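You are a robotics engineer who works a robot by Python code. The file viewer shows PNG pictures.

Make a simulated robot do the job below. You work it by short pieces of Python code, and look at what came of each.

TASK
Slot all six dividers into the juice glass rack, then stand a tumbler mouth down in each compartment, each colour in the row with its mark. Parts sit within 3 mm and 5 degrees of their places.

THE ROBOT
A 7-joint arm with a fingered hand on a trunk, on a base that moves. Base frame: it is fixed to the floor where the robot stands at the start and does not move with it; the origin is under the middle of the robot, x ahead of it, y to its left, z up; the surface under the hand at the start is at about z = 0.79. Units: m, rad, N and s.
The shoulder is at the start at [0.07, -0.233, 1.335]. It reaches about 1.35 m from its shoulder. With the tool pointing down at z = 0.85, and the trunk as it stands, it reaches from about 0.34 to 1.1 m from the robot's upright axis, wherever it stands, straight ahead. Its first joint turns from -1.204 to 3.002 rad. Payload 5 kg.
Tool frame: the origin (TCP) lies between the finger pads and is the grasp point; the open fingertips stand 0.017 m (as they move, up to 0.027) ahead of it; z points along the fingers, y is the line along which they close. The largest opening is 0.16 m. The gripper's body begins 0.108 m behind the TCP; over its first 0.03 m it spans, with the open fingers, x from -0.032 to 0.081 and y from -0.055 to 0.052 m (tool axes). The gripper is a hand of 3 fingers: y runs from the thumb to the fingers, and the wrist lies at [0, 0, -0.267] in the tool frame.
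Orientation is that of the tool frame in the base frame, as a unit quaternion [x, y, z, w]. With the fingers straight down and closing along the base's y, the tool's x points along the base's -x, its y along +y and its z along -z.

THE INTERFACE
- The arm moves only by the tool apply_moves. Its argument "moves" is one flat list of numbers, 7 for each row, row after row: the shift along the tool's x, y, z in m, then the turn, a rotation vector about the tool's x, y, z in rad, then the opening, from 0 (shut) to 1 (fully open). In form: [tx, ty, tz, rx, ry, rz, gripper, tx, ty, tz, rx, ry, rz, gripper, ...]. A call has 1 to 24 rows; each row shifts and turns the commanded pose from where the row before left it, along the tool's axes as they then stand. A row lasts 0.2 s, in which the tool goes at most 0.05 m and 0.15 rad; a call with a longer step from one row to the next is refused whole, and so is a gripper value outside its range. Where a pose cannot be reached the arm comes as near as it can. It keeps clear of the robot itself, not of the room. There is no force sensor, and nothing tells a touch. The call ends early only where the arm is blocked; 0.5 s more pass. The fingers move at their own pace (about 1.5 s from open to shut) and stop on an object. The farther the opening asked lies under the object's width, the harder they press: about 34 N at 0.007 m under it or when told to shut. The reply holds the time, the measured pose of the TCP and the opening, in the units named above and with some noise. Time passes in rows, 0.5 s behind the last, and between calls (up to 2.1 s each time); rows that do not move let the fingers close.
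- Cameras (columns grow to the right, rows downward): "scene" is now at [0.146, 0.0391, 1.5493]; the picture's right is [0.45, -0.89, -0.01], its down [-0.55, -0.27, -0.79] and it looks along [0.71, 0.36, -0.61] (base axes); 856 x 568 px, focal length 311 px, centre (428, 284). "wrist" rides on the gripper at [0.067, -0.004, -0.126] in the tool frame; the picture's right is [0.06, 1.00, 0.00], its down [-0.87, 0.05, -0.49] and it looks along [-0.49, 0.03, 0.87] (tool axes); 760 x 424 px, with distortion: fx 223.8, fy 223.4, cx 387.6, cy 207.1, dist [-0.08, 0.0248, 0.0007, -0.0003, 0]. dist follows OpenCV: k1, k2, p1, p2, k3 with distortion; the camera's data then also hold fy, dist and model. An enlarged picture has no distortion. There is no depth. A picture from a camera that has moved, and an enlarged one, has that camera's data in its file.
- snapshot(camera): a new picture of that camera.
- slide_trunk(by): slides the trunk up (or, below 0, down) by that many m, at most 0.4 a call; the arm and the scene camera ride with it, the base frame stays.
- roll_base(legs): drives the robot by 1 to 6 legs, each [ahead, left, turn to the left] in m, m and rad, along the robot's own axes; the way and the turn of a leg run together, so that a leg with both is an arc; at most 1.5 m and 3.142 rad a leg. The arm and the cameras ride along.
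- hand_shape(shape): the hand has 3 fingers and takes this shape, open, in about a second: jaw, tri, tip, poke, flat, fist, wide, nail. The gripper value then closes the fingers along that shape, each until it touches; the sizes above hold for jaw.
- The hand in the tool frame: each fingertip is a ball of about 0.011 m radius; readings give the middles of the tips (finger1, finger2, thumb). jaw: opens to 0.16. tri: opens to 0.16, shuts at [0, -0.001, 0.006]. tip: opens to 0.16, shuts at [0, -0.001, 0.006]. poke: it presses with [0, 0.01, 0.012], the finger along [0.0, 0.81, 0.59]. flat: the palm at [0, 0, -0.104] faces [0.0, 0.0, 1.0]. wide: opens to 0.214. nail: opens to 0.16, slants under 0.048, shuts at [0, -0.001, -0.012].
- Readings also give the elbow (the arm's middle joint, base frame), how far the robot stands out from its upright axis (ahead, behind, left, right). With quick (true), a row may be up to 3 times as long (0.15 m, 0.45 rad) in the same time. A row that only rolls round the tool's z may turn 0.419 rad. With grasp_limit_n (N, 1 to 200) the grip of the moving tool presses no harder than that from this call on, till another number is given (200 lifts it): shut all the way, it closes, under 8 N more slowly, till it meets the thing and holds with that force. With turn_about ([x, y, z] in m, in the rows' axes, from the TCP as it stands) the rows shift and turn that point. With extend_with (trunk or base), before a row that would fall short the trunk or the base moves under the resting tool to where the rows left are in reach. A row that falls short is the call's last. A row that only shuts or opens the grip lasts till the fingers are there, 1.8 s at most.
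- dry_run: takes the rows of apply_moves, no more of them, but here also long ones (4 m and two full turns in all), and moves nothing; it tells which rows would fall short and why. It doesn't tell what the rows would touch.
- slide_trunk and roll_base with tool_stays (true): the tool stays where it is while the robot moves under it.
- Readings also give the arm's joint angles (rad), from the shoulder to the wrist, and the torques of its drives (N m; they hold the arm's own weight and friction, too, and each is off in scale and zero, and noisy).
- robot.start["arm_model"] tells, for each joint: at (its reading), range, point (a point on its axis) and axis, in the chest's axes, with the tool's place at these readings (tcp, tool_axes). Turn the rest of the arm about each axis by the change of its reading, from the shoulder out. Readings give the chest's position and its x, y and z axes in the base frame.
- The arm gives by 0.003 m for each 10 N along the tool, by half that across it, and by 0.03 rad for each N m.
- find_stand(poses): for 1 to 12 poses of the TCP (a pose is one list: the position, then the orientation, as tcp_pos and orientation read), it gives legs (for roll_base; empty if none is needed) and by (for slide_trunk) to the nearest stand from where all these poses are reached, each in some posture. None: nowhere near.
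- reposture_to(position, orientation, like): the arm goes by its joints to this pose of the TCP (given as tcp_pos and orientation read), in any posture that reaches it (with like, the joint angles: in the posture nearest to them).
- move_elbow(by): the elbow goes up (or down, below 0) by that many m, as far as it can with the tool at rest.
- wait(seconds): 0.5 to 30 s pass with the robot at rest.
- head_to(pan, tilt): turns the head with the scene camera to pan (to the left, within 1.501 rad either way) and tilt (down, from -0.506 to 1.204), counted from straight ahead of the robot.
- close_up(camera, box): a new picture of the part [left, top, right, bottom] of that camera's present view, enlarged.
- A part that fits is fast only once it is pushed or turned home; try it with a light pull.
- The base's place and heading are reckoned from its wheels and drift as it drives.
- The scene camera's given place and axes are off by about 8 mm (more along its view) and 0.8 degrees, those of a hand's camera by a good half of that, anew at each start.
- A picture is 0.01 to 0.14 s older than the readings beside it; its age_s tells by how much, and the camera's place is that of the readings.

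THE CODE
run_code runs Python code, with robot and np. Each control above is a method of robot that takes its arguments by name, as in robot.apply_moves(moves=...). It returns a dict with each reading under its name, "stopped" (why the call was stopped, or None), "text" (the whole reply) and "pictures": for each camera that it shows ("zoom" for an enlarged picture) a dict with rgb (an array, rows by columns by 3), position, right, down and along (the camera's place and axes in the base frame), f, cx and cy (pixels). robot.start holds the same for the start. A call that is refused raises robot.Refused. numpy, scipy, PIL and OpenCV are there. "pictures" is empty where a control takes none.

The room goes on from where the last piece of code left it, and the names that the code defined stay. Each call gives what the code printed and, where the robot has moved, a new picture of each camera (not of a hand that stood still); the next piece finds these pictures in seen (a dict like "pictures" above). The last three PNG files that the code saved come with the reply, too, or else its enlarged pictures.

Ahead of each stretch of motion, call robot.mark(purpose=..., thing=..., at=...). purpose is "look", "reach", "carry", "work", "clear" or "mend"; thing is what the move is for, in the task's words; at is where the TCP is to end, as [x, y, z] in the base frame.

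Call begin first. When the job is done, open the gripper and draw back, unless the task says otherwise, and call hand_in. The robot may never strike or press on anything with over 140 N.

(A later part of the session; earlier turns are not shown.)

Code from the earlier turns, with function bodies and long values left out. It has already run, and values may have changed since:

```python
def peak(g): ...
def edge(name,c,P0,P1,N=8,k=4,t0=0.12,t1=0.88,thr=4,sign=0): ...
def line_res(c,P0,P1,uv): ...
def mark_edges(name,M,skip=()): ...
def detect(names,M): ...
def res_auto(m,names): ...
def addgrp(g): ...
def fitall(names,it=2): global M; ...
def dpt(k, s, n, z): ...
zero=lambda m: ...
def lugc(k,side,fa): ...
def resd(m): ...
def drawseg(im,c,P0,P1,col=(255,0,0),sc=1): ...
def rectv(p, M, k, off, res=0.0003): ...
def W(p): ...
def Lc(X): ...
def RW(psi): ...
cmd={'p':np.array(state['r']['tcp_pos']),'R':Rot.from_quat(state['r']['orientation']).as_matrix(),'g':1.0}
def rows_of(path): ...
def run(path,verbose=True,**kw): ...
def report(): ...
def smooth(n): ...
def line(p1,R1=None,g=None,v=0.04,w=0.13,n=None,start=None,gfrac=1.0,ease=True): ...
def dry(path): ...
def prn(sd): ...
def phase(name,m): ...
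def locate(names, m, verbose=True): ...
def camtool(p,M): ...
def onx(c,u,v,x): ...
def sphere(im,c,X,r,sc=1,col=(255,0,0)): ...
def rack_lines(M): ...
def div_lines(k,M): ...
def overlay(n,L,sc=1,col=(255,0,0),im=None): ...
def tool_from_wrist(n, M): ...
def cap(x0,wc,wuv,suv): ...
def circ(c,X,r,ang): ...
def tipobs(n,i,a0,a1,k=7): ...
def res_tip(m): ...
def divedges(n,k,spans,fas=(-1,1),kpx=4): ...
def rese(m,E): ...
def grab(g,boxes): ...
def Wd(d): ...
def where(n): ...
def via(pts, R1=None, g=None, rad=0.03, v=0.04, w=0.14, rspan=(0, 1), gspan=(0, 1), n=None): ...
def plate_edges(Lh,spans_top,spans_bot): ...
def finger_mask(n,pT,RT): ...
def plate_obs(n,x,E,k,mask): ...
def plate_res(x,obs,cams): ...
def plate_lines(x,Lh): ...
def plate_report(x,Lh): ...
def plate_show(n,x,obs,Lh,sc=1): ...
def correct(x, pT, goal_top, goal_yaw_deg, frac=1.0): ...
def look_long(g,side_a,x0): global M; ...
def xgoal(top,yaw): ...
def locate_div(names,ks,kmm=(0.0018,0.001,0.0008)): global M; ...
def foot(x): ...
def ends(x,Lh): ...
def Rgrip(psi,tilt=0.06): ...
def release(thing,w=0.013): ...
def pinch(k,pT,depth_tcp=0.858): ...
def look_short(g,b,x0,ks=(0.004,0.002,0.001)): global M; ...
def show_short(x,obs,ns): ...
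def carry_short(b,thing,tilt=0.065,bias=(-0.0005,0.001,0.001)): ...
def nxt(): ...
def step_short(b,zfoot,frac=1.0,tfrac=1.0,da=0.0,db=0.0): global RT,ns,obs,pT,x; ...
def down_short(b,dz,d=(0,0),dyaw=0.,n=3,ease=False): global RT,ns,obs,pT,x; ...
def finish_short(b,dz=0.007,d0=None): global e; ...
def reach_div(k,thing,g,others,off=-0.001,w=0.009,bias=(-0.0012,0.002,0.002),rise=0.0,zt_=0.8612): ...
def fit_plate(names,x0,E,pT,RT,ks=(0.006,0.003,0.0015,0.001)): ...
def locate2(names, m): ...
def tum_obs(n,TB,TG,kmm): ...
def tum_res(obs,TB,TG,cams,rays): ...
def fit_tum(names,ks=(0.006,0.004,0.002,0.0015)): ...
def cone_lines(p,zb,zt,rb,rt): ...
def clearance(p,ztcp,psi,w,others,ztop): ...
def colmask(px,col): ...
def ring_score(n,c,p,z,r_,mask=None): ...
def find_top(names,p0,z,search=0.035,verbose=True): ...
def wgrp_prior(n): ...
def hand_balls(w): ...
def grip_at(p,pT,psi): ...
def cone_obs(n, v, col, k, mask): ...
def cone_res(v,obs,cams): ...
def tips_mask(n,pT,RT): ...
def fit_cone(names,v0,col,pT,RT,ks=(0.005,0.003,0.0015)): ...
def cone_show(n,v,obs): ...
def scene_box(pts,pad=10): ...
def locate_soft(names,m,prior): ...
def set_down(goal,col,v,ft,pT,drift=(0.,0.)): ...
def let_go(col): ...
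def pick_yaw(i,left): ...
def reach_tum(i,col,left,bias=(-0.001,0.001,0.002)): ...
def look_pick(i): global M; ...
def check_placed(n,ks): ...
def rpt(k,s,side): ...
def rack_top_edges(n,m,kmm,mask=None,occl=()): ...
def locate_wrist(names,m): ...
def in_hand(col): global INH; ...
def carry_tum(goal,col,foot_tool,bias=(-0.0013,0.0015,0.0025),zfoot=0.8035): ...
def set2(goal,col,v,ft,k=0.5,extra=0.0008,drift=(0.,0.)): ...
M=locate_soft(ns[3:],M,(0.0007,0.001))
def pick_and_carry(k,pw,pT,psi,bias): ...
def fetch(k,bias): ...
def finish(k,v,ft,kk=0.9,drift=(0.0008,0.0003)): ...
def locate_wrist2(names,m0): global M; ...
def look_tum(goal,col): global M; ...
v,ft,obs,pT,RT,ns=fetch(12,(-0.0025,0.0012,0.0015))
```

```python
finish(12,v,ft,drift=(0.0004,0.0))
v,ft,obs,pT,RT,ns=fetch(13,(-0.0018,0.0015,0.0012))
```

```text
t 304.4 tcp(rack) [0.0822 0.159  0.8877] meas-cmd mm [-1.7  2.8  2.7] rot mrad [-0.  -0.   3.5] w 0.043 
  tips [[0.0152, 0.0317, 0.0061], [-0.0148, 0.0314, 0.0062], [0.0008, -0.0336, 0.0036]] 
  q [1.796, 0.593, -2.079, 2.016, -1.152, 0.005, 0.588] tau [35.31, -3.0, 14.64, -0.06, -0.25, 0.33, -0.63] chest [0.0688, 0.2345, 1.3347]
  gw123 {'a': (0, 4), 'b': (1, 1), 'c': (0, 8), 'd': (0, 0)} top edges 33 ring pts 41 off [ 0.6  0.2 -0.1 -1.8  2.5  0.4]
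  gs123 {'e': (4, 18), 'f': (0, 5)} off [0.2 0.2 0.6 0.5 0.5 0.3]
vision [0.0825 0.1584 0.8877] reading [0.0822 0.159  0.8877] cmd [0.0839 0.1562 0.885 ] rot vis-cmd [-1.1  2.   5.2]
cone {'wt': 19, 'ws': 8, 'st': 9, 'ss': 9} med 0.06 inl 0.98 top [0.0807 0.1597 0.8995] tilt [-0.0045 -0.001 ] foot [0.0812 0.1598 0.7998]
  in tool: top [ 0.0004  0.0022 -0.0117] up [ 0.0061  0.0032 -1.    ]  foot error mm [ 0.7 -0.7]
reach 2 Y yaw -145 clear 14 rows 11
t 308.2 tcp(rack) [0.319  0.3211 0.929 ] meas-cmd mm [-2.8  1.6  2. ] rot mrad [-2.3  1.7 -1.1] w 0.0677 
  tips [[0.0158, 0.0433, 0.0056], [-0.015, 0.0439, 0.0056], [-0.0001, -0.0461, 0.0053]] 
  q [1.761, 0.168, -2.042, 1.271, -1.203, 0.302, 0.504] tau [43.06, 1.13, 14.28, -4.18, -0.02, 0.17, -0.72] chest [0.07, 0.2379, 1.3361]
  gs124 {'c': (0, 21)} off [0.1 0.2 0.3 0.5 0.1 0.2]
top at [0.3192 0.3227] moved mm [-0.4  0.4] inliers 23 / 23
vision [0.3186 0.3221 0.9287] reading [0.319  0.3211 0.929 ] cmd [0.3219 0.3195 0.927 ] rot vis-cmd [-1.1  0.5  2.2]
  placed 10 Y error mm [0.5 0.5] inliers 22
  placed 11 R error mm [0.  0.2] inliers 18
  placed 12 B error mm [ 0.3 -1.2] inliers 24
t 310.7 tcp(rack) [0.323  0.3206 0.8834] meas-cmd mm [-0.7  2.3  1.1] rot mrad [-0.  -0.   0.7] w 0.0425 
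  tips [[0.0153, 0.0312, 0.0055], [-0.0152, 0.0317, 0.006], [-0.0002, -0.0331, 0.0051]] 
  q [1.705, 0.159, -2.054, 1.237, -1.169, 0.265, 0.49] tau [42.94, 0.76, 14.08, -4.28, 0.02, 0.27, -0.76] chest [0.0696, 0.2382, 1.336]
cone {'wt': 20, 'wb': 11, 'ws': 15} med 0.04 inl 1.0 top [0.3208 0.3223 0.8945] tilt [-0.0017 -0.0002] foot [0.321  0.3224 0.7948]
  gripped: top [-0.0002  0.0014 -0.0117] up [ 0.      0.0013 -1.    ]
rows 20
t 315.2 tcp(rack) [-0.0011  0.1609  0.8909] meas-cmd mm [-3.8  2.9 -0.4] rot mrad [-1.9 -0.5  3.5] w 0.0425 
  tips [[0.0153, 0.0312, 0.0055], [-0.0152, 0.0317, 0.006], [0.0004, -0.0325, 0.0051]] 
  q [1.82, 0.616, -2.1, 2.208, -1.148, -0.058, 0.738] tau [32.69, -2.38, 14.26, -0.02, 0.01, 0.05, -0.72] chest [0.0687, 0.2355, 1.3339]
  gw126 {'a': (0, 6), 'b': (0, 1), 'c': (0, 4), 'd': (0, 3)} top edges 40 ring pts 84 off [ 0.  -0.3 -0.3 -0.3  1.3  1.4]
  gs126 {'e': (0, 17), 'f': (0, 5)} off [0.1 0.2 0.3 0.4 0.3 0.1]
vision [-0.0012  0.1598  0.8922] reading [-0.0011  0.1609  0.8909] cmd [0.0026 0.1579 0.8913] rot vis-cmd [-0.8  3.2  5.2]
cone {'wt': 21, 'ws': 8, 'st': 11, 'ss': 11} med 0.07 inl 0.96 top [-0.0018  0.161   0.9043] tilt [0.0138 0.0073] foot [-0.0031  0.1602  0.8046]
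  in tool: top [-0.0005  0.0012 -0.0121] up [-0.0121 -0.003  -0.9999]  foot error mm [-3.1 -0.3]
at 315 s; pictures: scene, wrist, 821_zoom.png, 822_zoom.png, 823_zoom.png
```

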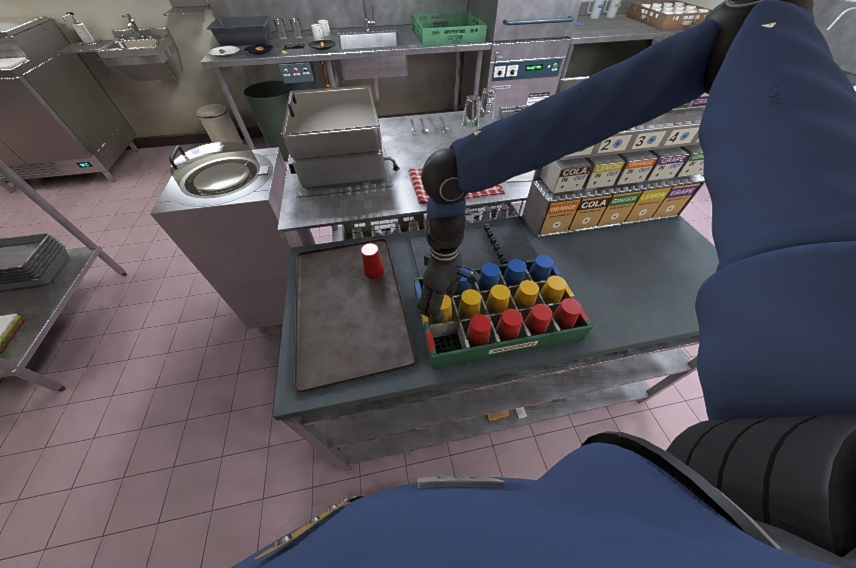

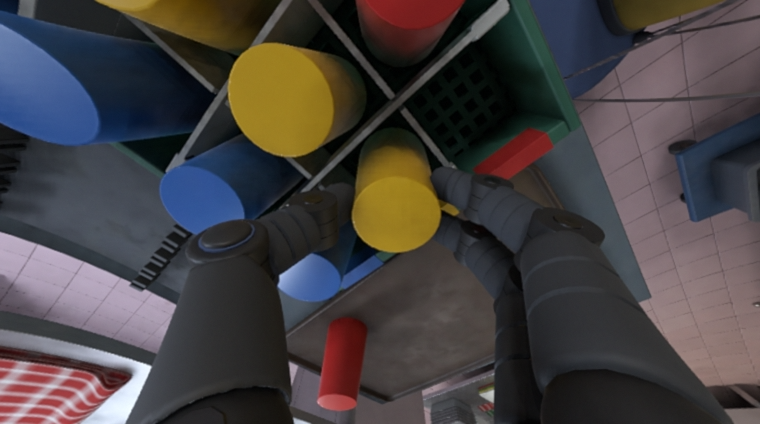

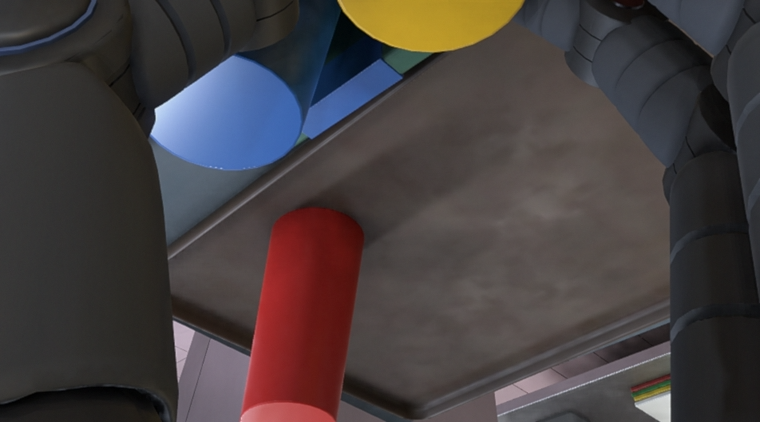

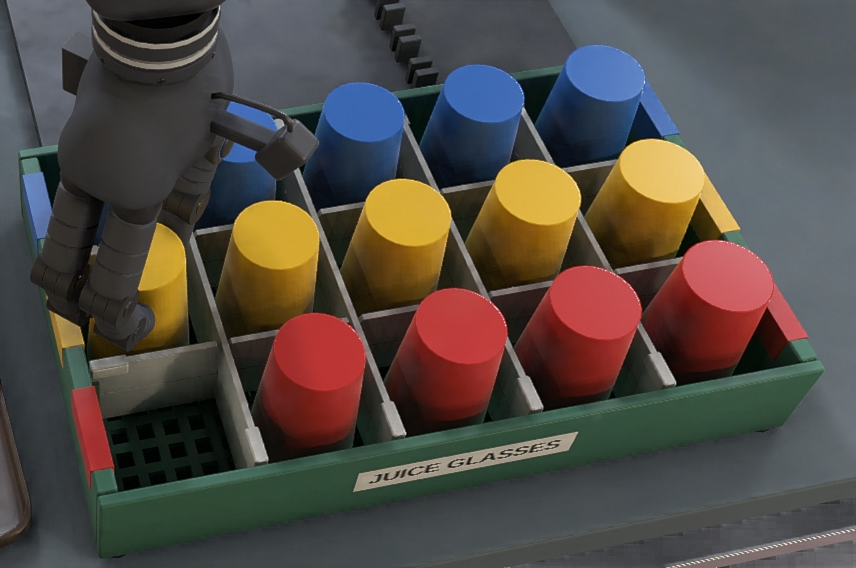

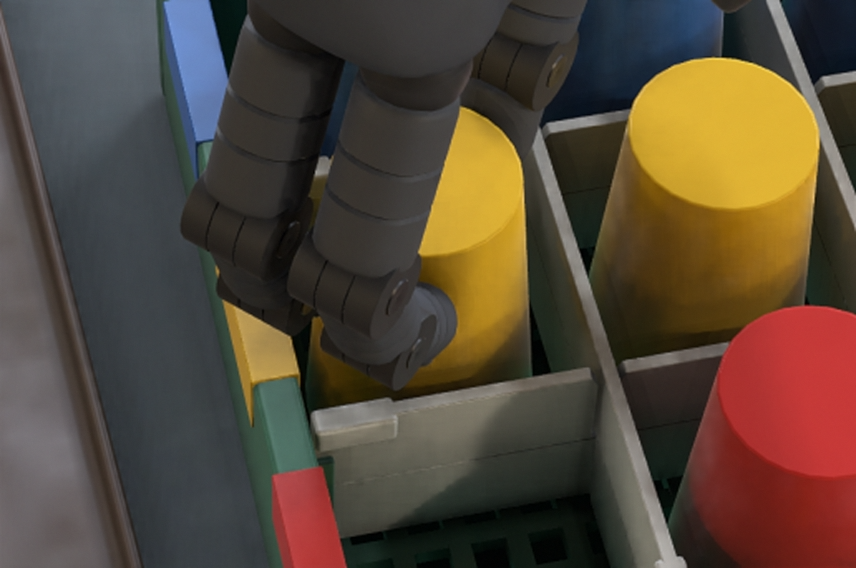

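```python
finish(13,v,ft,drift=(0.0007,0.0))
v,ft,obs,pT,RT,ns=fetch(14,(-0.0022,0.0015,0.0008))
```

```text
t 315.9 tcp(rack) [-0.0006  0.1592  0.8862] meas-cmd mm [-4.6  1.5  1.2] rot mrad [-0.5  1.9  3.5] w 0.0425 
  tips [[0.0153, 0.0312, 0.0055], [-0.0152, 0.0317, 0.006], [0.0004, -0.0325, 0.0051]] 
  q [1.812, 0.616, -2.101, 2.201, -1.145, -0.065, 0.73] tau [32.88, -2.99, 13.88, -0.7, 0.04, 0.07, -0.69] chest [0.0687, 0.2357, 1.3339]
  gw127 {'a': (0, 6), 'b': (0, 2), 'c': (0, 4), 'd': (0, 3)} top edges 30 ring pts 80 off [ 1.5 -0.4 -0.7  1.7  2.  -0.5]
  gs127 {'e': (0, 18), 'f': (0, 7)} off [0.4 0.2 0.1 0.3 0.4 0.2]
vision [0.0009 0.1591 0.8872] reading [-0.0006  0.1592  0.8862] cmd [0.004  0.1577 0.885 ] rot vis-cmd [-0.8  2.5  5.1]
cone {'wt': 20, 'ws': 7, 'st': 10, 'ss': 9} med 0.08 inl 1.0 top [0.0004 0.1603 0.8992] tilt [0.0102 0.0031] foot [-0.0006  0.16    0.7996]
  in tool: top [-0.0005  0.0013 -0.012 ] up [-0.0071 -0.0038 -1.    ]  foot error mm [-0.6 -0.5]
reach 5 R yaw -135 clear 14 rows 11
t 319.8 tcp(rack) [0.2344 0.3268 0.9303] meas-cmd mm [-3.1  4.2  3.3] rot mrad [-2.9  3.4  3.5] w 0.0677 
  tips [[0.015, 0.0435, 0.0061], [-0.015, 0.044, 0.006], [-0.0011, -0.0461, 0.0045]] 
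  q [1.806, 0.236, -2.037, 1.539, -1.171, 0.239, 0.511] tau [41.38, 1.7, 14.9, -3.34, 0.04, 0.17, -0.62] chest [0.0698, 0.2381, 1.3323]
  gs128 {'c': (0, 21)} off [0.1 0.2 0.2 0.3 0.2 0.3]
top at [0.2354 0.3254] moved mm [0.5 0.2] inliers 21 / 24
vision [0.2352 0.3255 0.9311] reading [0.2344 0.3268 0.9303] cmd [0.2374 0.3226 0.927 ] rot vis-cmd [-2.8  2.1  1.8]
  placed 11 R error mm [0.1 0.2] inliers 18
  placed 12 B error mm [ 0.3 -1.2] inliers 24
  placed 13 Y error mm [ 0.8 -0. ] inliers 23
t 322.5 tcp(rack) [0.2372 0.3244 0.8807] meas-cmd mm [-1.9  3.5  0.8] rot mrad [-1.9 -0.5  3.5] w 0.0428 
  tips [[0.0153, 0.0314, 0.0059], [-0.0159, 0.0315, 0.0059], [-0.0004, -0.0326, 0.0053]] 
  q [1.752, 0.223, -2.065, 1.511, -1.129, 0.197, 0.501] tau [40.71, 1.11, 15.52, -3.32, 0.08, 0.12, -0.72] chest [0.0698, 0.2383, 1.3328]
cone {'wt': 21, 'wb': 10, 'ws': 16} med 0.05 inl 0.98 top [0.2349 0.3261 0.8952] tilt [-0.0034  0.0006] foot [0.2353 0.3261 0.7955]
  gripped: top [ 0.0005  0.0024 -0.0129] up [ 0.0024  0.0037 -1.    ]
rows 20
t 326.9 tcp(rack) [-0.079   0.1603  0.8932] meas-cmd mm [-2.5  2.7  2.7] rot mrad [-1.9 -0.5  3.5] w 0.043 
  tips [[0.0153, 0.0314, 0.0059], [-0.0148, 0.0312, 0.0063], [-0.0004, -0.0326, 0.0053]] 
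  q [1.791, 0.627, -2.077, 2.372, -1.185, -0.138, 0.885] tau [31.22, -2.79, 13.74, 1.33, 0.07, 0.12, -0.79] chest [0.0676, 0.2342, 1.3338]
  gw130 {'a': (0, 4), 'b': (0, 1), 'c': (0, 0), 'd': (0, 7)} top edges 37 ring pts 76 off [ 1.8  1.  -0.  -0.9 -1.9  0.4]
  gs130 {'e': (0, 17), 'f': (0, 4)} off [ 0.6  0.5  0.3 -0.   0.7  0. ]
vision [-0.0789  0.1603  0.8924] reading [-0.079   0.1603  0.8932] cmd [-0.0764  0.1577  0.8905] rot vis-cmd [-1.5  0.9  4.7]
cone {'wt': 21, 'ws': 8, 'st': 11, 'sb': 1, 'ss': 11} med 0.07 inl 0.94 top [-0.0811  0.1614  0.9054] tilt [-0.0046  0.003 ] foot [-0.0806  0.1611  0.8057]
  in tool: top [ 0.0007  0.0023 -0.0131] up [ 0.0029  0.0049 -1.    ]  foot error mm [-0.1  0.6]
at 327 s; pictures: scene, wrist, 843_zoom.png, 844_zoom.png, 845_zoom.png
```

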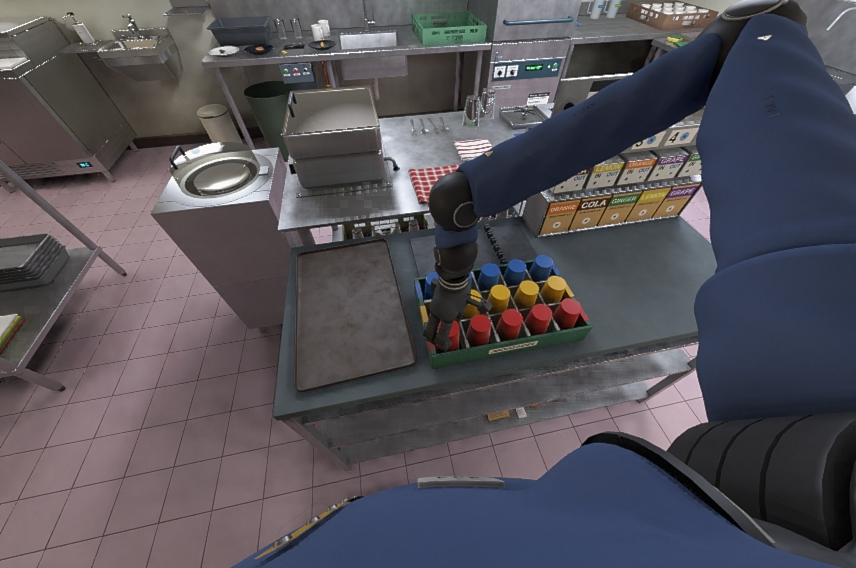

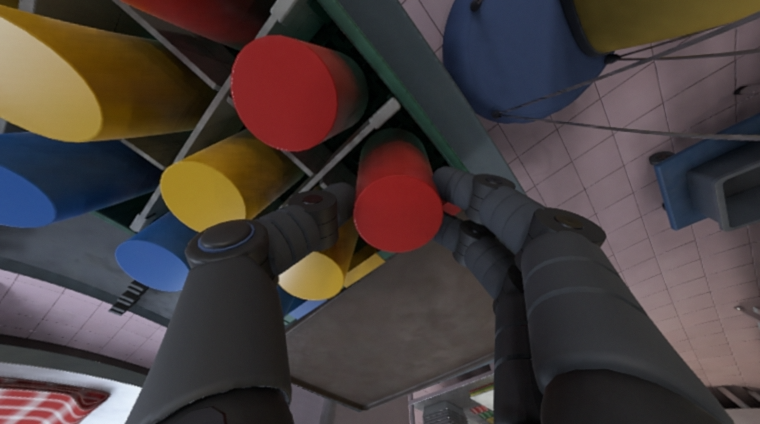

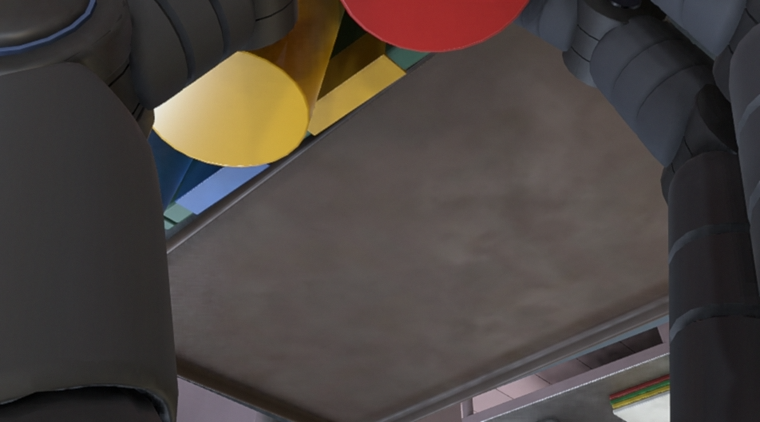

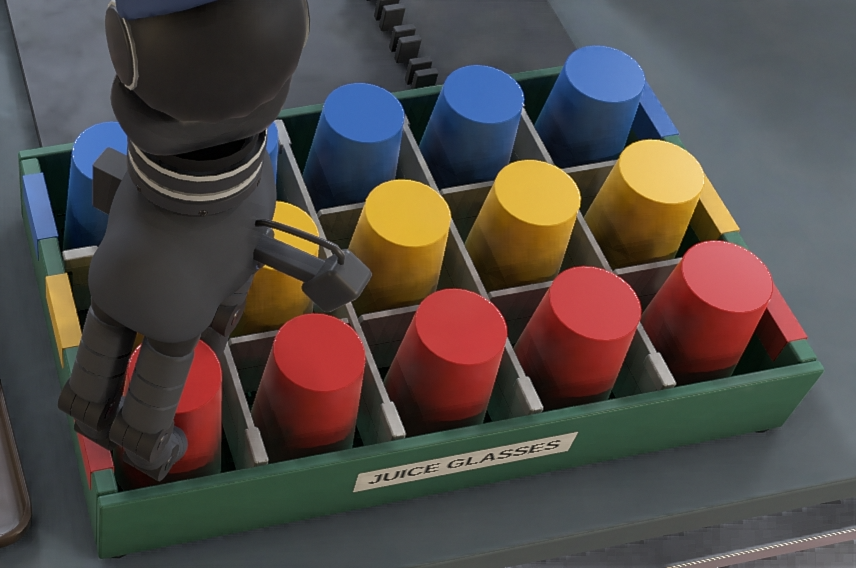

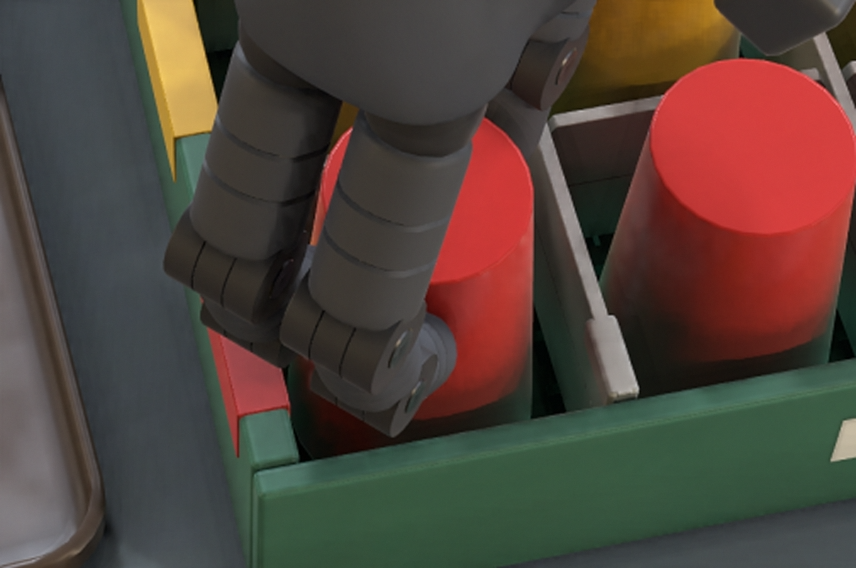

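```python
finish(14,v,ft,drift=(0.0006,0.0))
p0=cmd['p'].copy(); tg=W(np.array([-0.01,0.33,1.02]))
robot.mark(purpose='clear',thing='red tumbler',at=[float(t) for t in tg])
path=via([np.r_[p0[:2],0.975],tg],g=1.0,rad=[0.035],v=0.04,gspan=(0.42,1.0))
print([(np.round(Lc(p[0]),3),round(p[2],2)) for p in path])
run(path)
nf=grab(nxt(),[('scene',[410,245,600,371]),('scene',[410,260,510,370]),('scene',[495,245,600,350])])
M=locate_soft(nf,M,(0.0007,0.001)); check_placed(nf[0],range(15))
```

```text
t 327.6 tcp(rack) [-0.08    0.1577  0.8856] meas-cmd mm [-3.4  0.8  2.5] rot mrad [-0.5  1.9  3.5] w 0.0429 
  tips [[0.0153, 0.0314, 0.0059], [-0.0148, 0.0312, 0.0063], [-0.0004, -0.0326, 0.0053]] 
  q [1.778, 0.63, -2.08, 2.367, -1.182, -0.15, 0.876] tau [30.86, -2.25, 12.67, 0.62, -0.37, 0.3, -0.66] chest [0.0675, 0.2342, 1.3338]
  gw131 {'a': (0, 4), 'b': (0, 2), 'c': (0, 0), 'd': (0, 8)} top edges 26 ring pts 74 off [ 0.2 -1.   0.2 -0.7 -1.5  1. ]
  gs131 {'e': (0, 17), 'f': (0, 4)} off [ 0.4  0.5  0.3  0.1  0.4 -0. ]
vision [-0.0791  0.1589  0.8855] reading [-0.08    0.1577  0.8856] cmd [-0.0766  0.1569  0.8831] rot vis-cmd [-0.8  0.7  5.3]
cone {'wt': 20, 'ws': 3, 'st': 12, 'sb': 1, 'ss': 9} med 0.09 inl 0.91 top [-0.0808  0.16    0.8988] tilt [ 0.0029 -0.002 ] foot [-0.0811  0.1602  0.7991]
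  in tool: top [ 0.0005  0.0021 -0.0133] up [ 0.0004 -0.0036 -1.    ]  foot error mm [-0.6 -0.3]
[(array([-0.077,  0.157,  0.898]), np.float64(0.38)), (array([-0.077,  0.157,  0.921]), np.float64(0.38)), (array([-0.076,  0.158,  0.95 ]), np.float64(0.38)), (array([-0.07 ,  0.174,  0.977]), np.float64(0.38)), (array([-0.058,  0.206,  0.988]), np.float64(0.47)), (array([-0.045,  0.239,  0.996]), np.float64(0.61)), (array([-0.033,  0.269,  1.004]), np.float64(0.74)), (array([-0.023,  0.296,  1.011]), np.float64(0.85)), (array([-0.015,  0.317,  1.017]), np.float64(0.94)), (array([-0.01,  0.33,  1.02]), np.float64(1.0))]
t 331.2 tcp(rack) [-0.0126  0.3315  1.0226] meas-cmd mm [-2.6  1.5  2.6] rot mrad [-2.4  1.5  3.5] w 0.143 
  tips [[0.0144, 0.0859, 0.0062], [-0.0151, 0.0872, 0.0048], [0.0001, -0.0888, 0.0053]] 
  q [1.941, 0.332, -1.885, 2.162, -1.225, 0.187, 1.021] tau [34.13, 0.87, 14.39, -2.26, 0.01, 0.23, -0.78] chest [0.0675, 0.2379, 1.3346]
  gs132 {'a': (0, 21), 'b': (0, 12), 'c': (0, 9)} off [0.1 0.3 0.3 0.3 0.2 0.3]
  placed 0 B error mm [ 1.2 -0.6] inliers 24
  placed 1 Y error mm [-0.1  1. ] inliers 23
  placed 2 R error mm [ 1.7 -0.2] inliers 19
  placed 3 B error mm [0.3 1.1] inliers 23
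  placed 4 Y error mm [-0.3 -0.2] inliers 22
  placed 5 R error mm [-0.2  0.1] inliers 24
  placed 6 B error mm [ 0.6 -0.3] inliers 23
  placed 7 Y error mm [0.7 0.2] inliers 23
  placed 8 R error mm [ 0.3 -1.2] inliers 21
  placed 9 B error mm [0.6 1. ] inliers 21
  placed 10 Y error mm [0.6 0.5] inliers 22
  placed 11 R error mm [0.1 0.1] inliers 18
  placed 12 B error mm [ 0.3 -1.2] inliers 24
  placed 13 Y error mm [ 0.8 -0.1] inliers 23
  placed 14 R error mm [-0.2 -0.7] inliers 22
at 331 s; pictures: scene, wrist, 856_zoom.png, 857_zoom.png, 858_zoom.png
```

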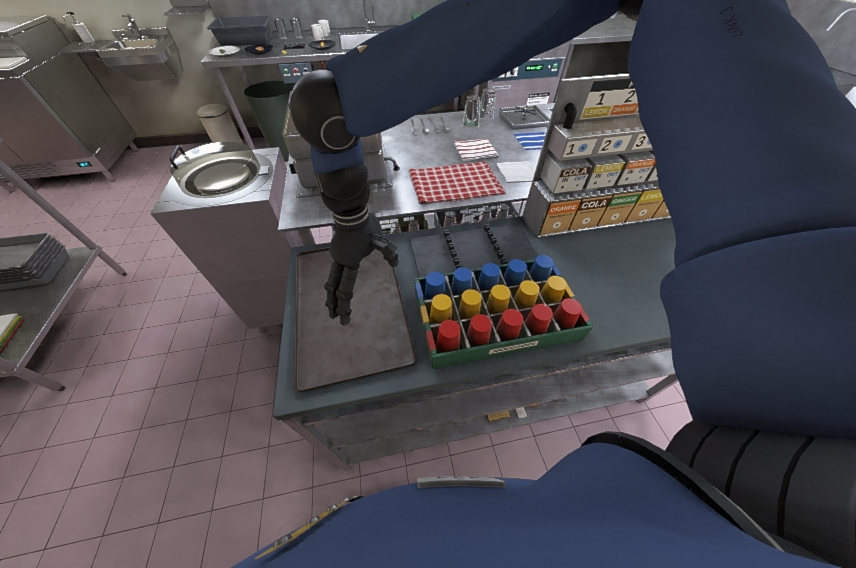

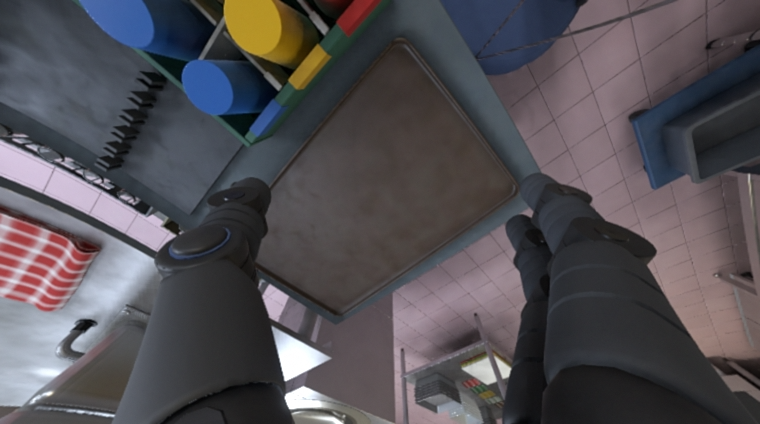

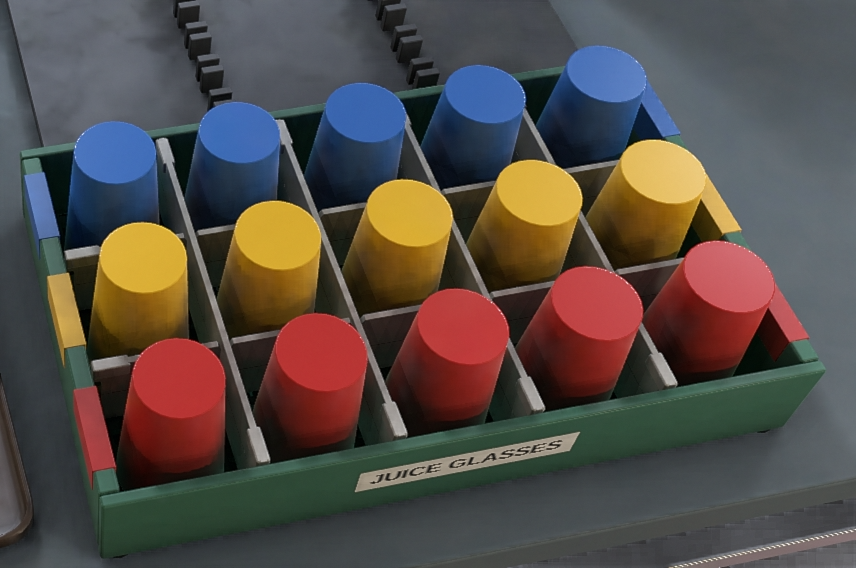

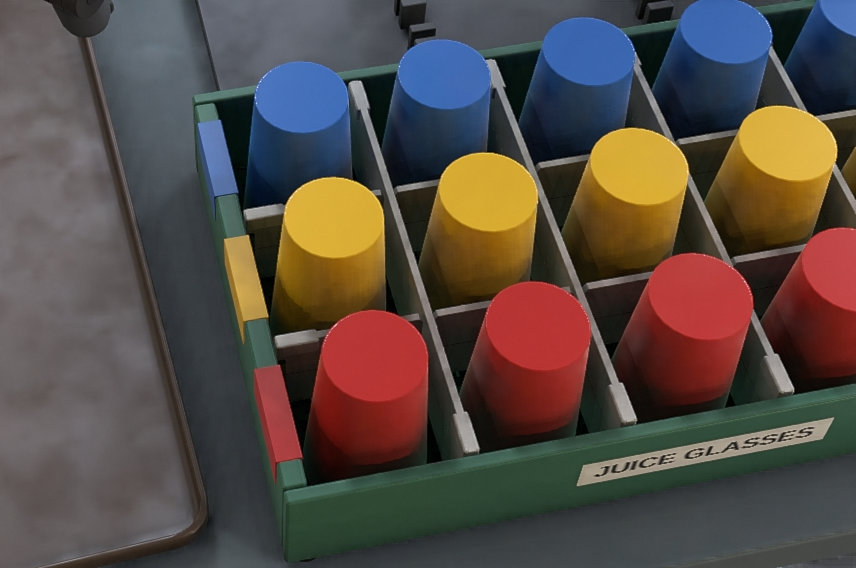

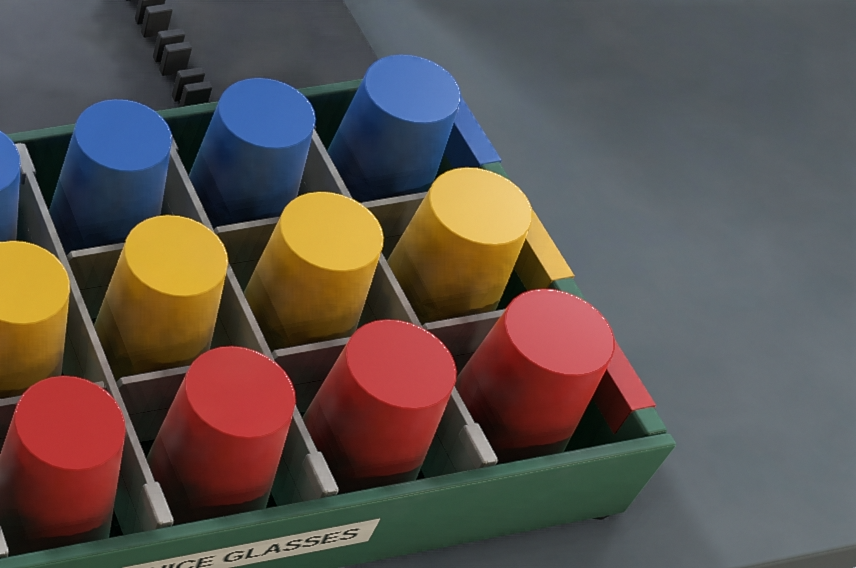

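Request:
hand_in()

```text
Handed in.
```

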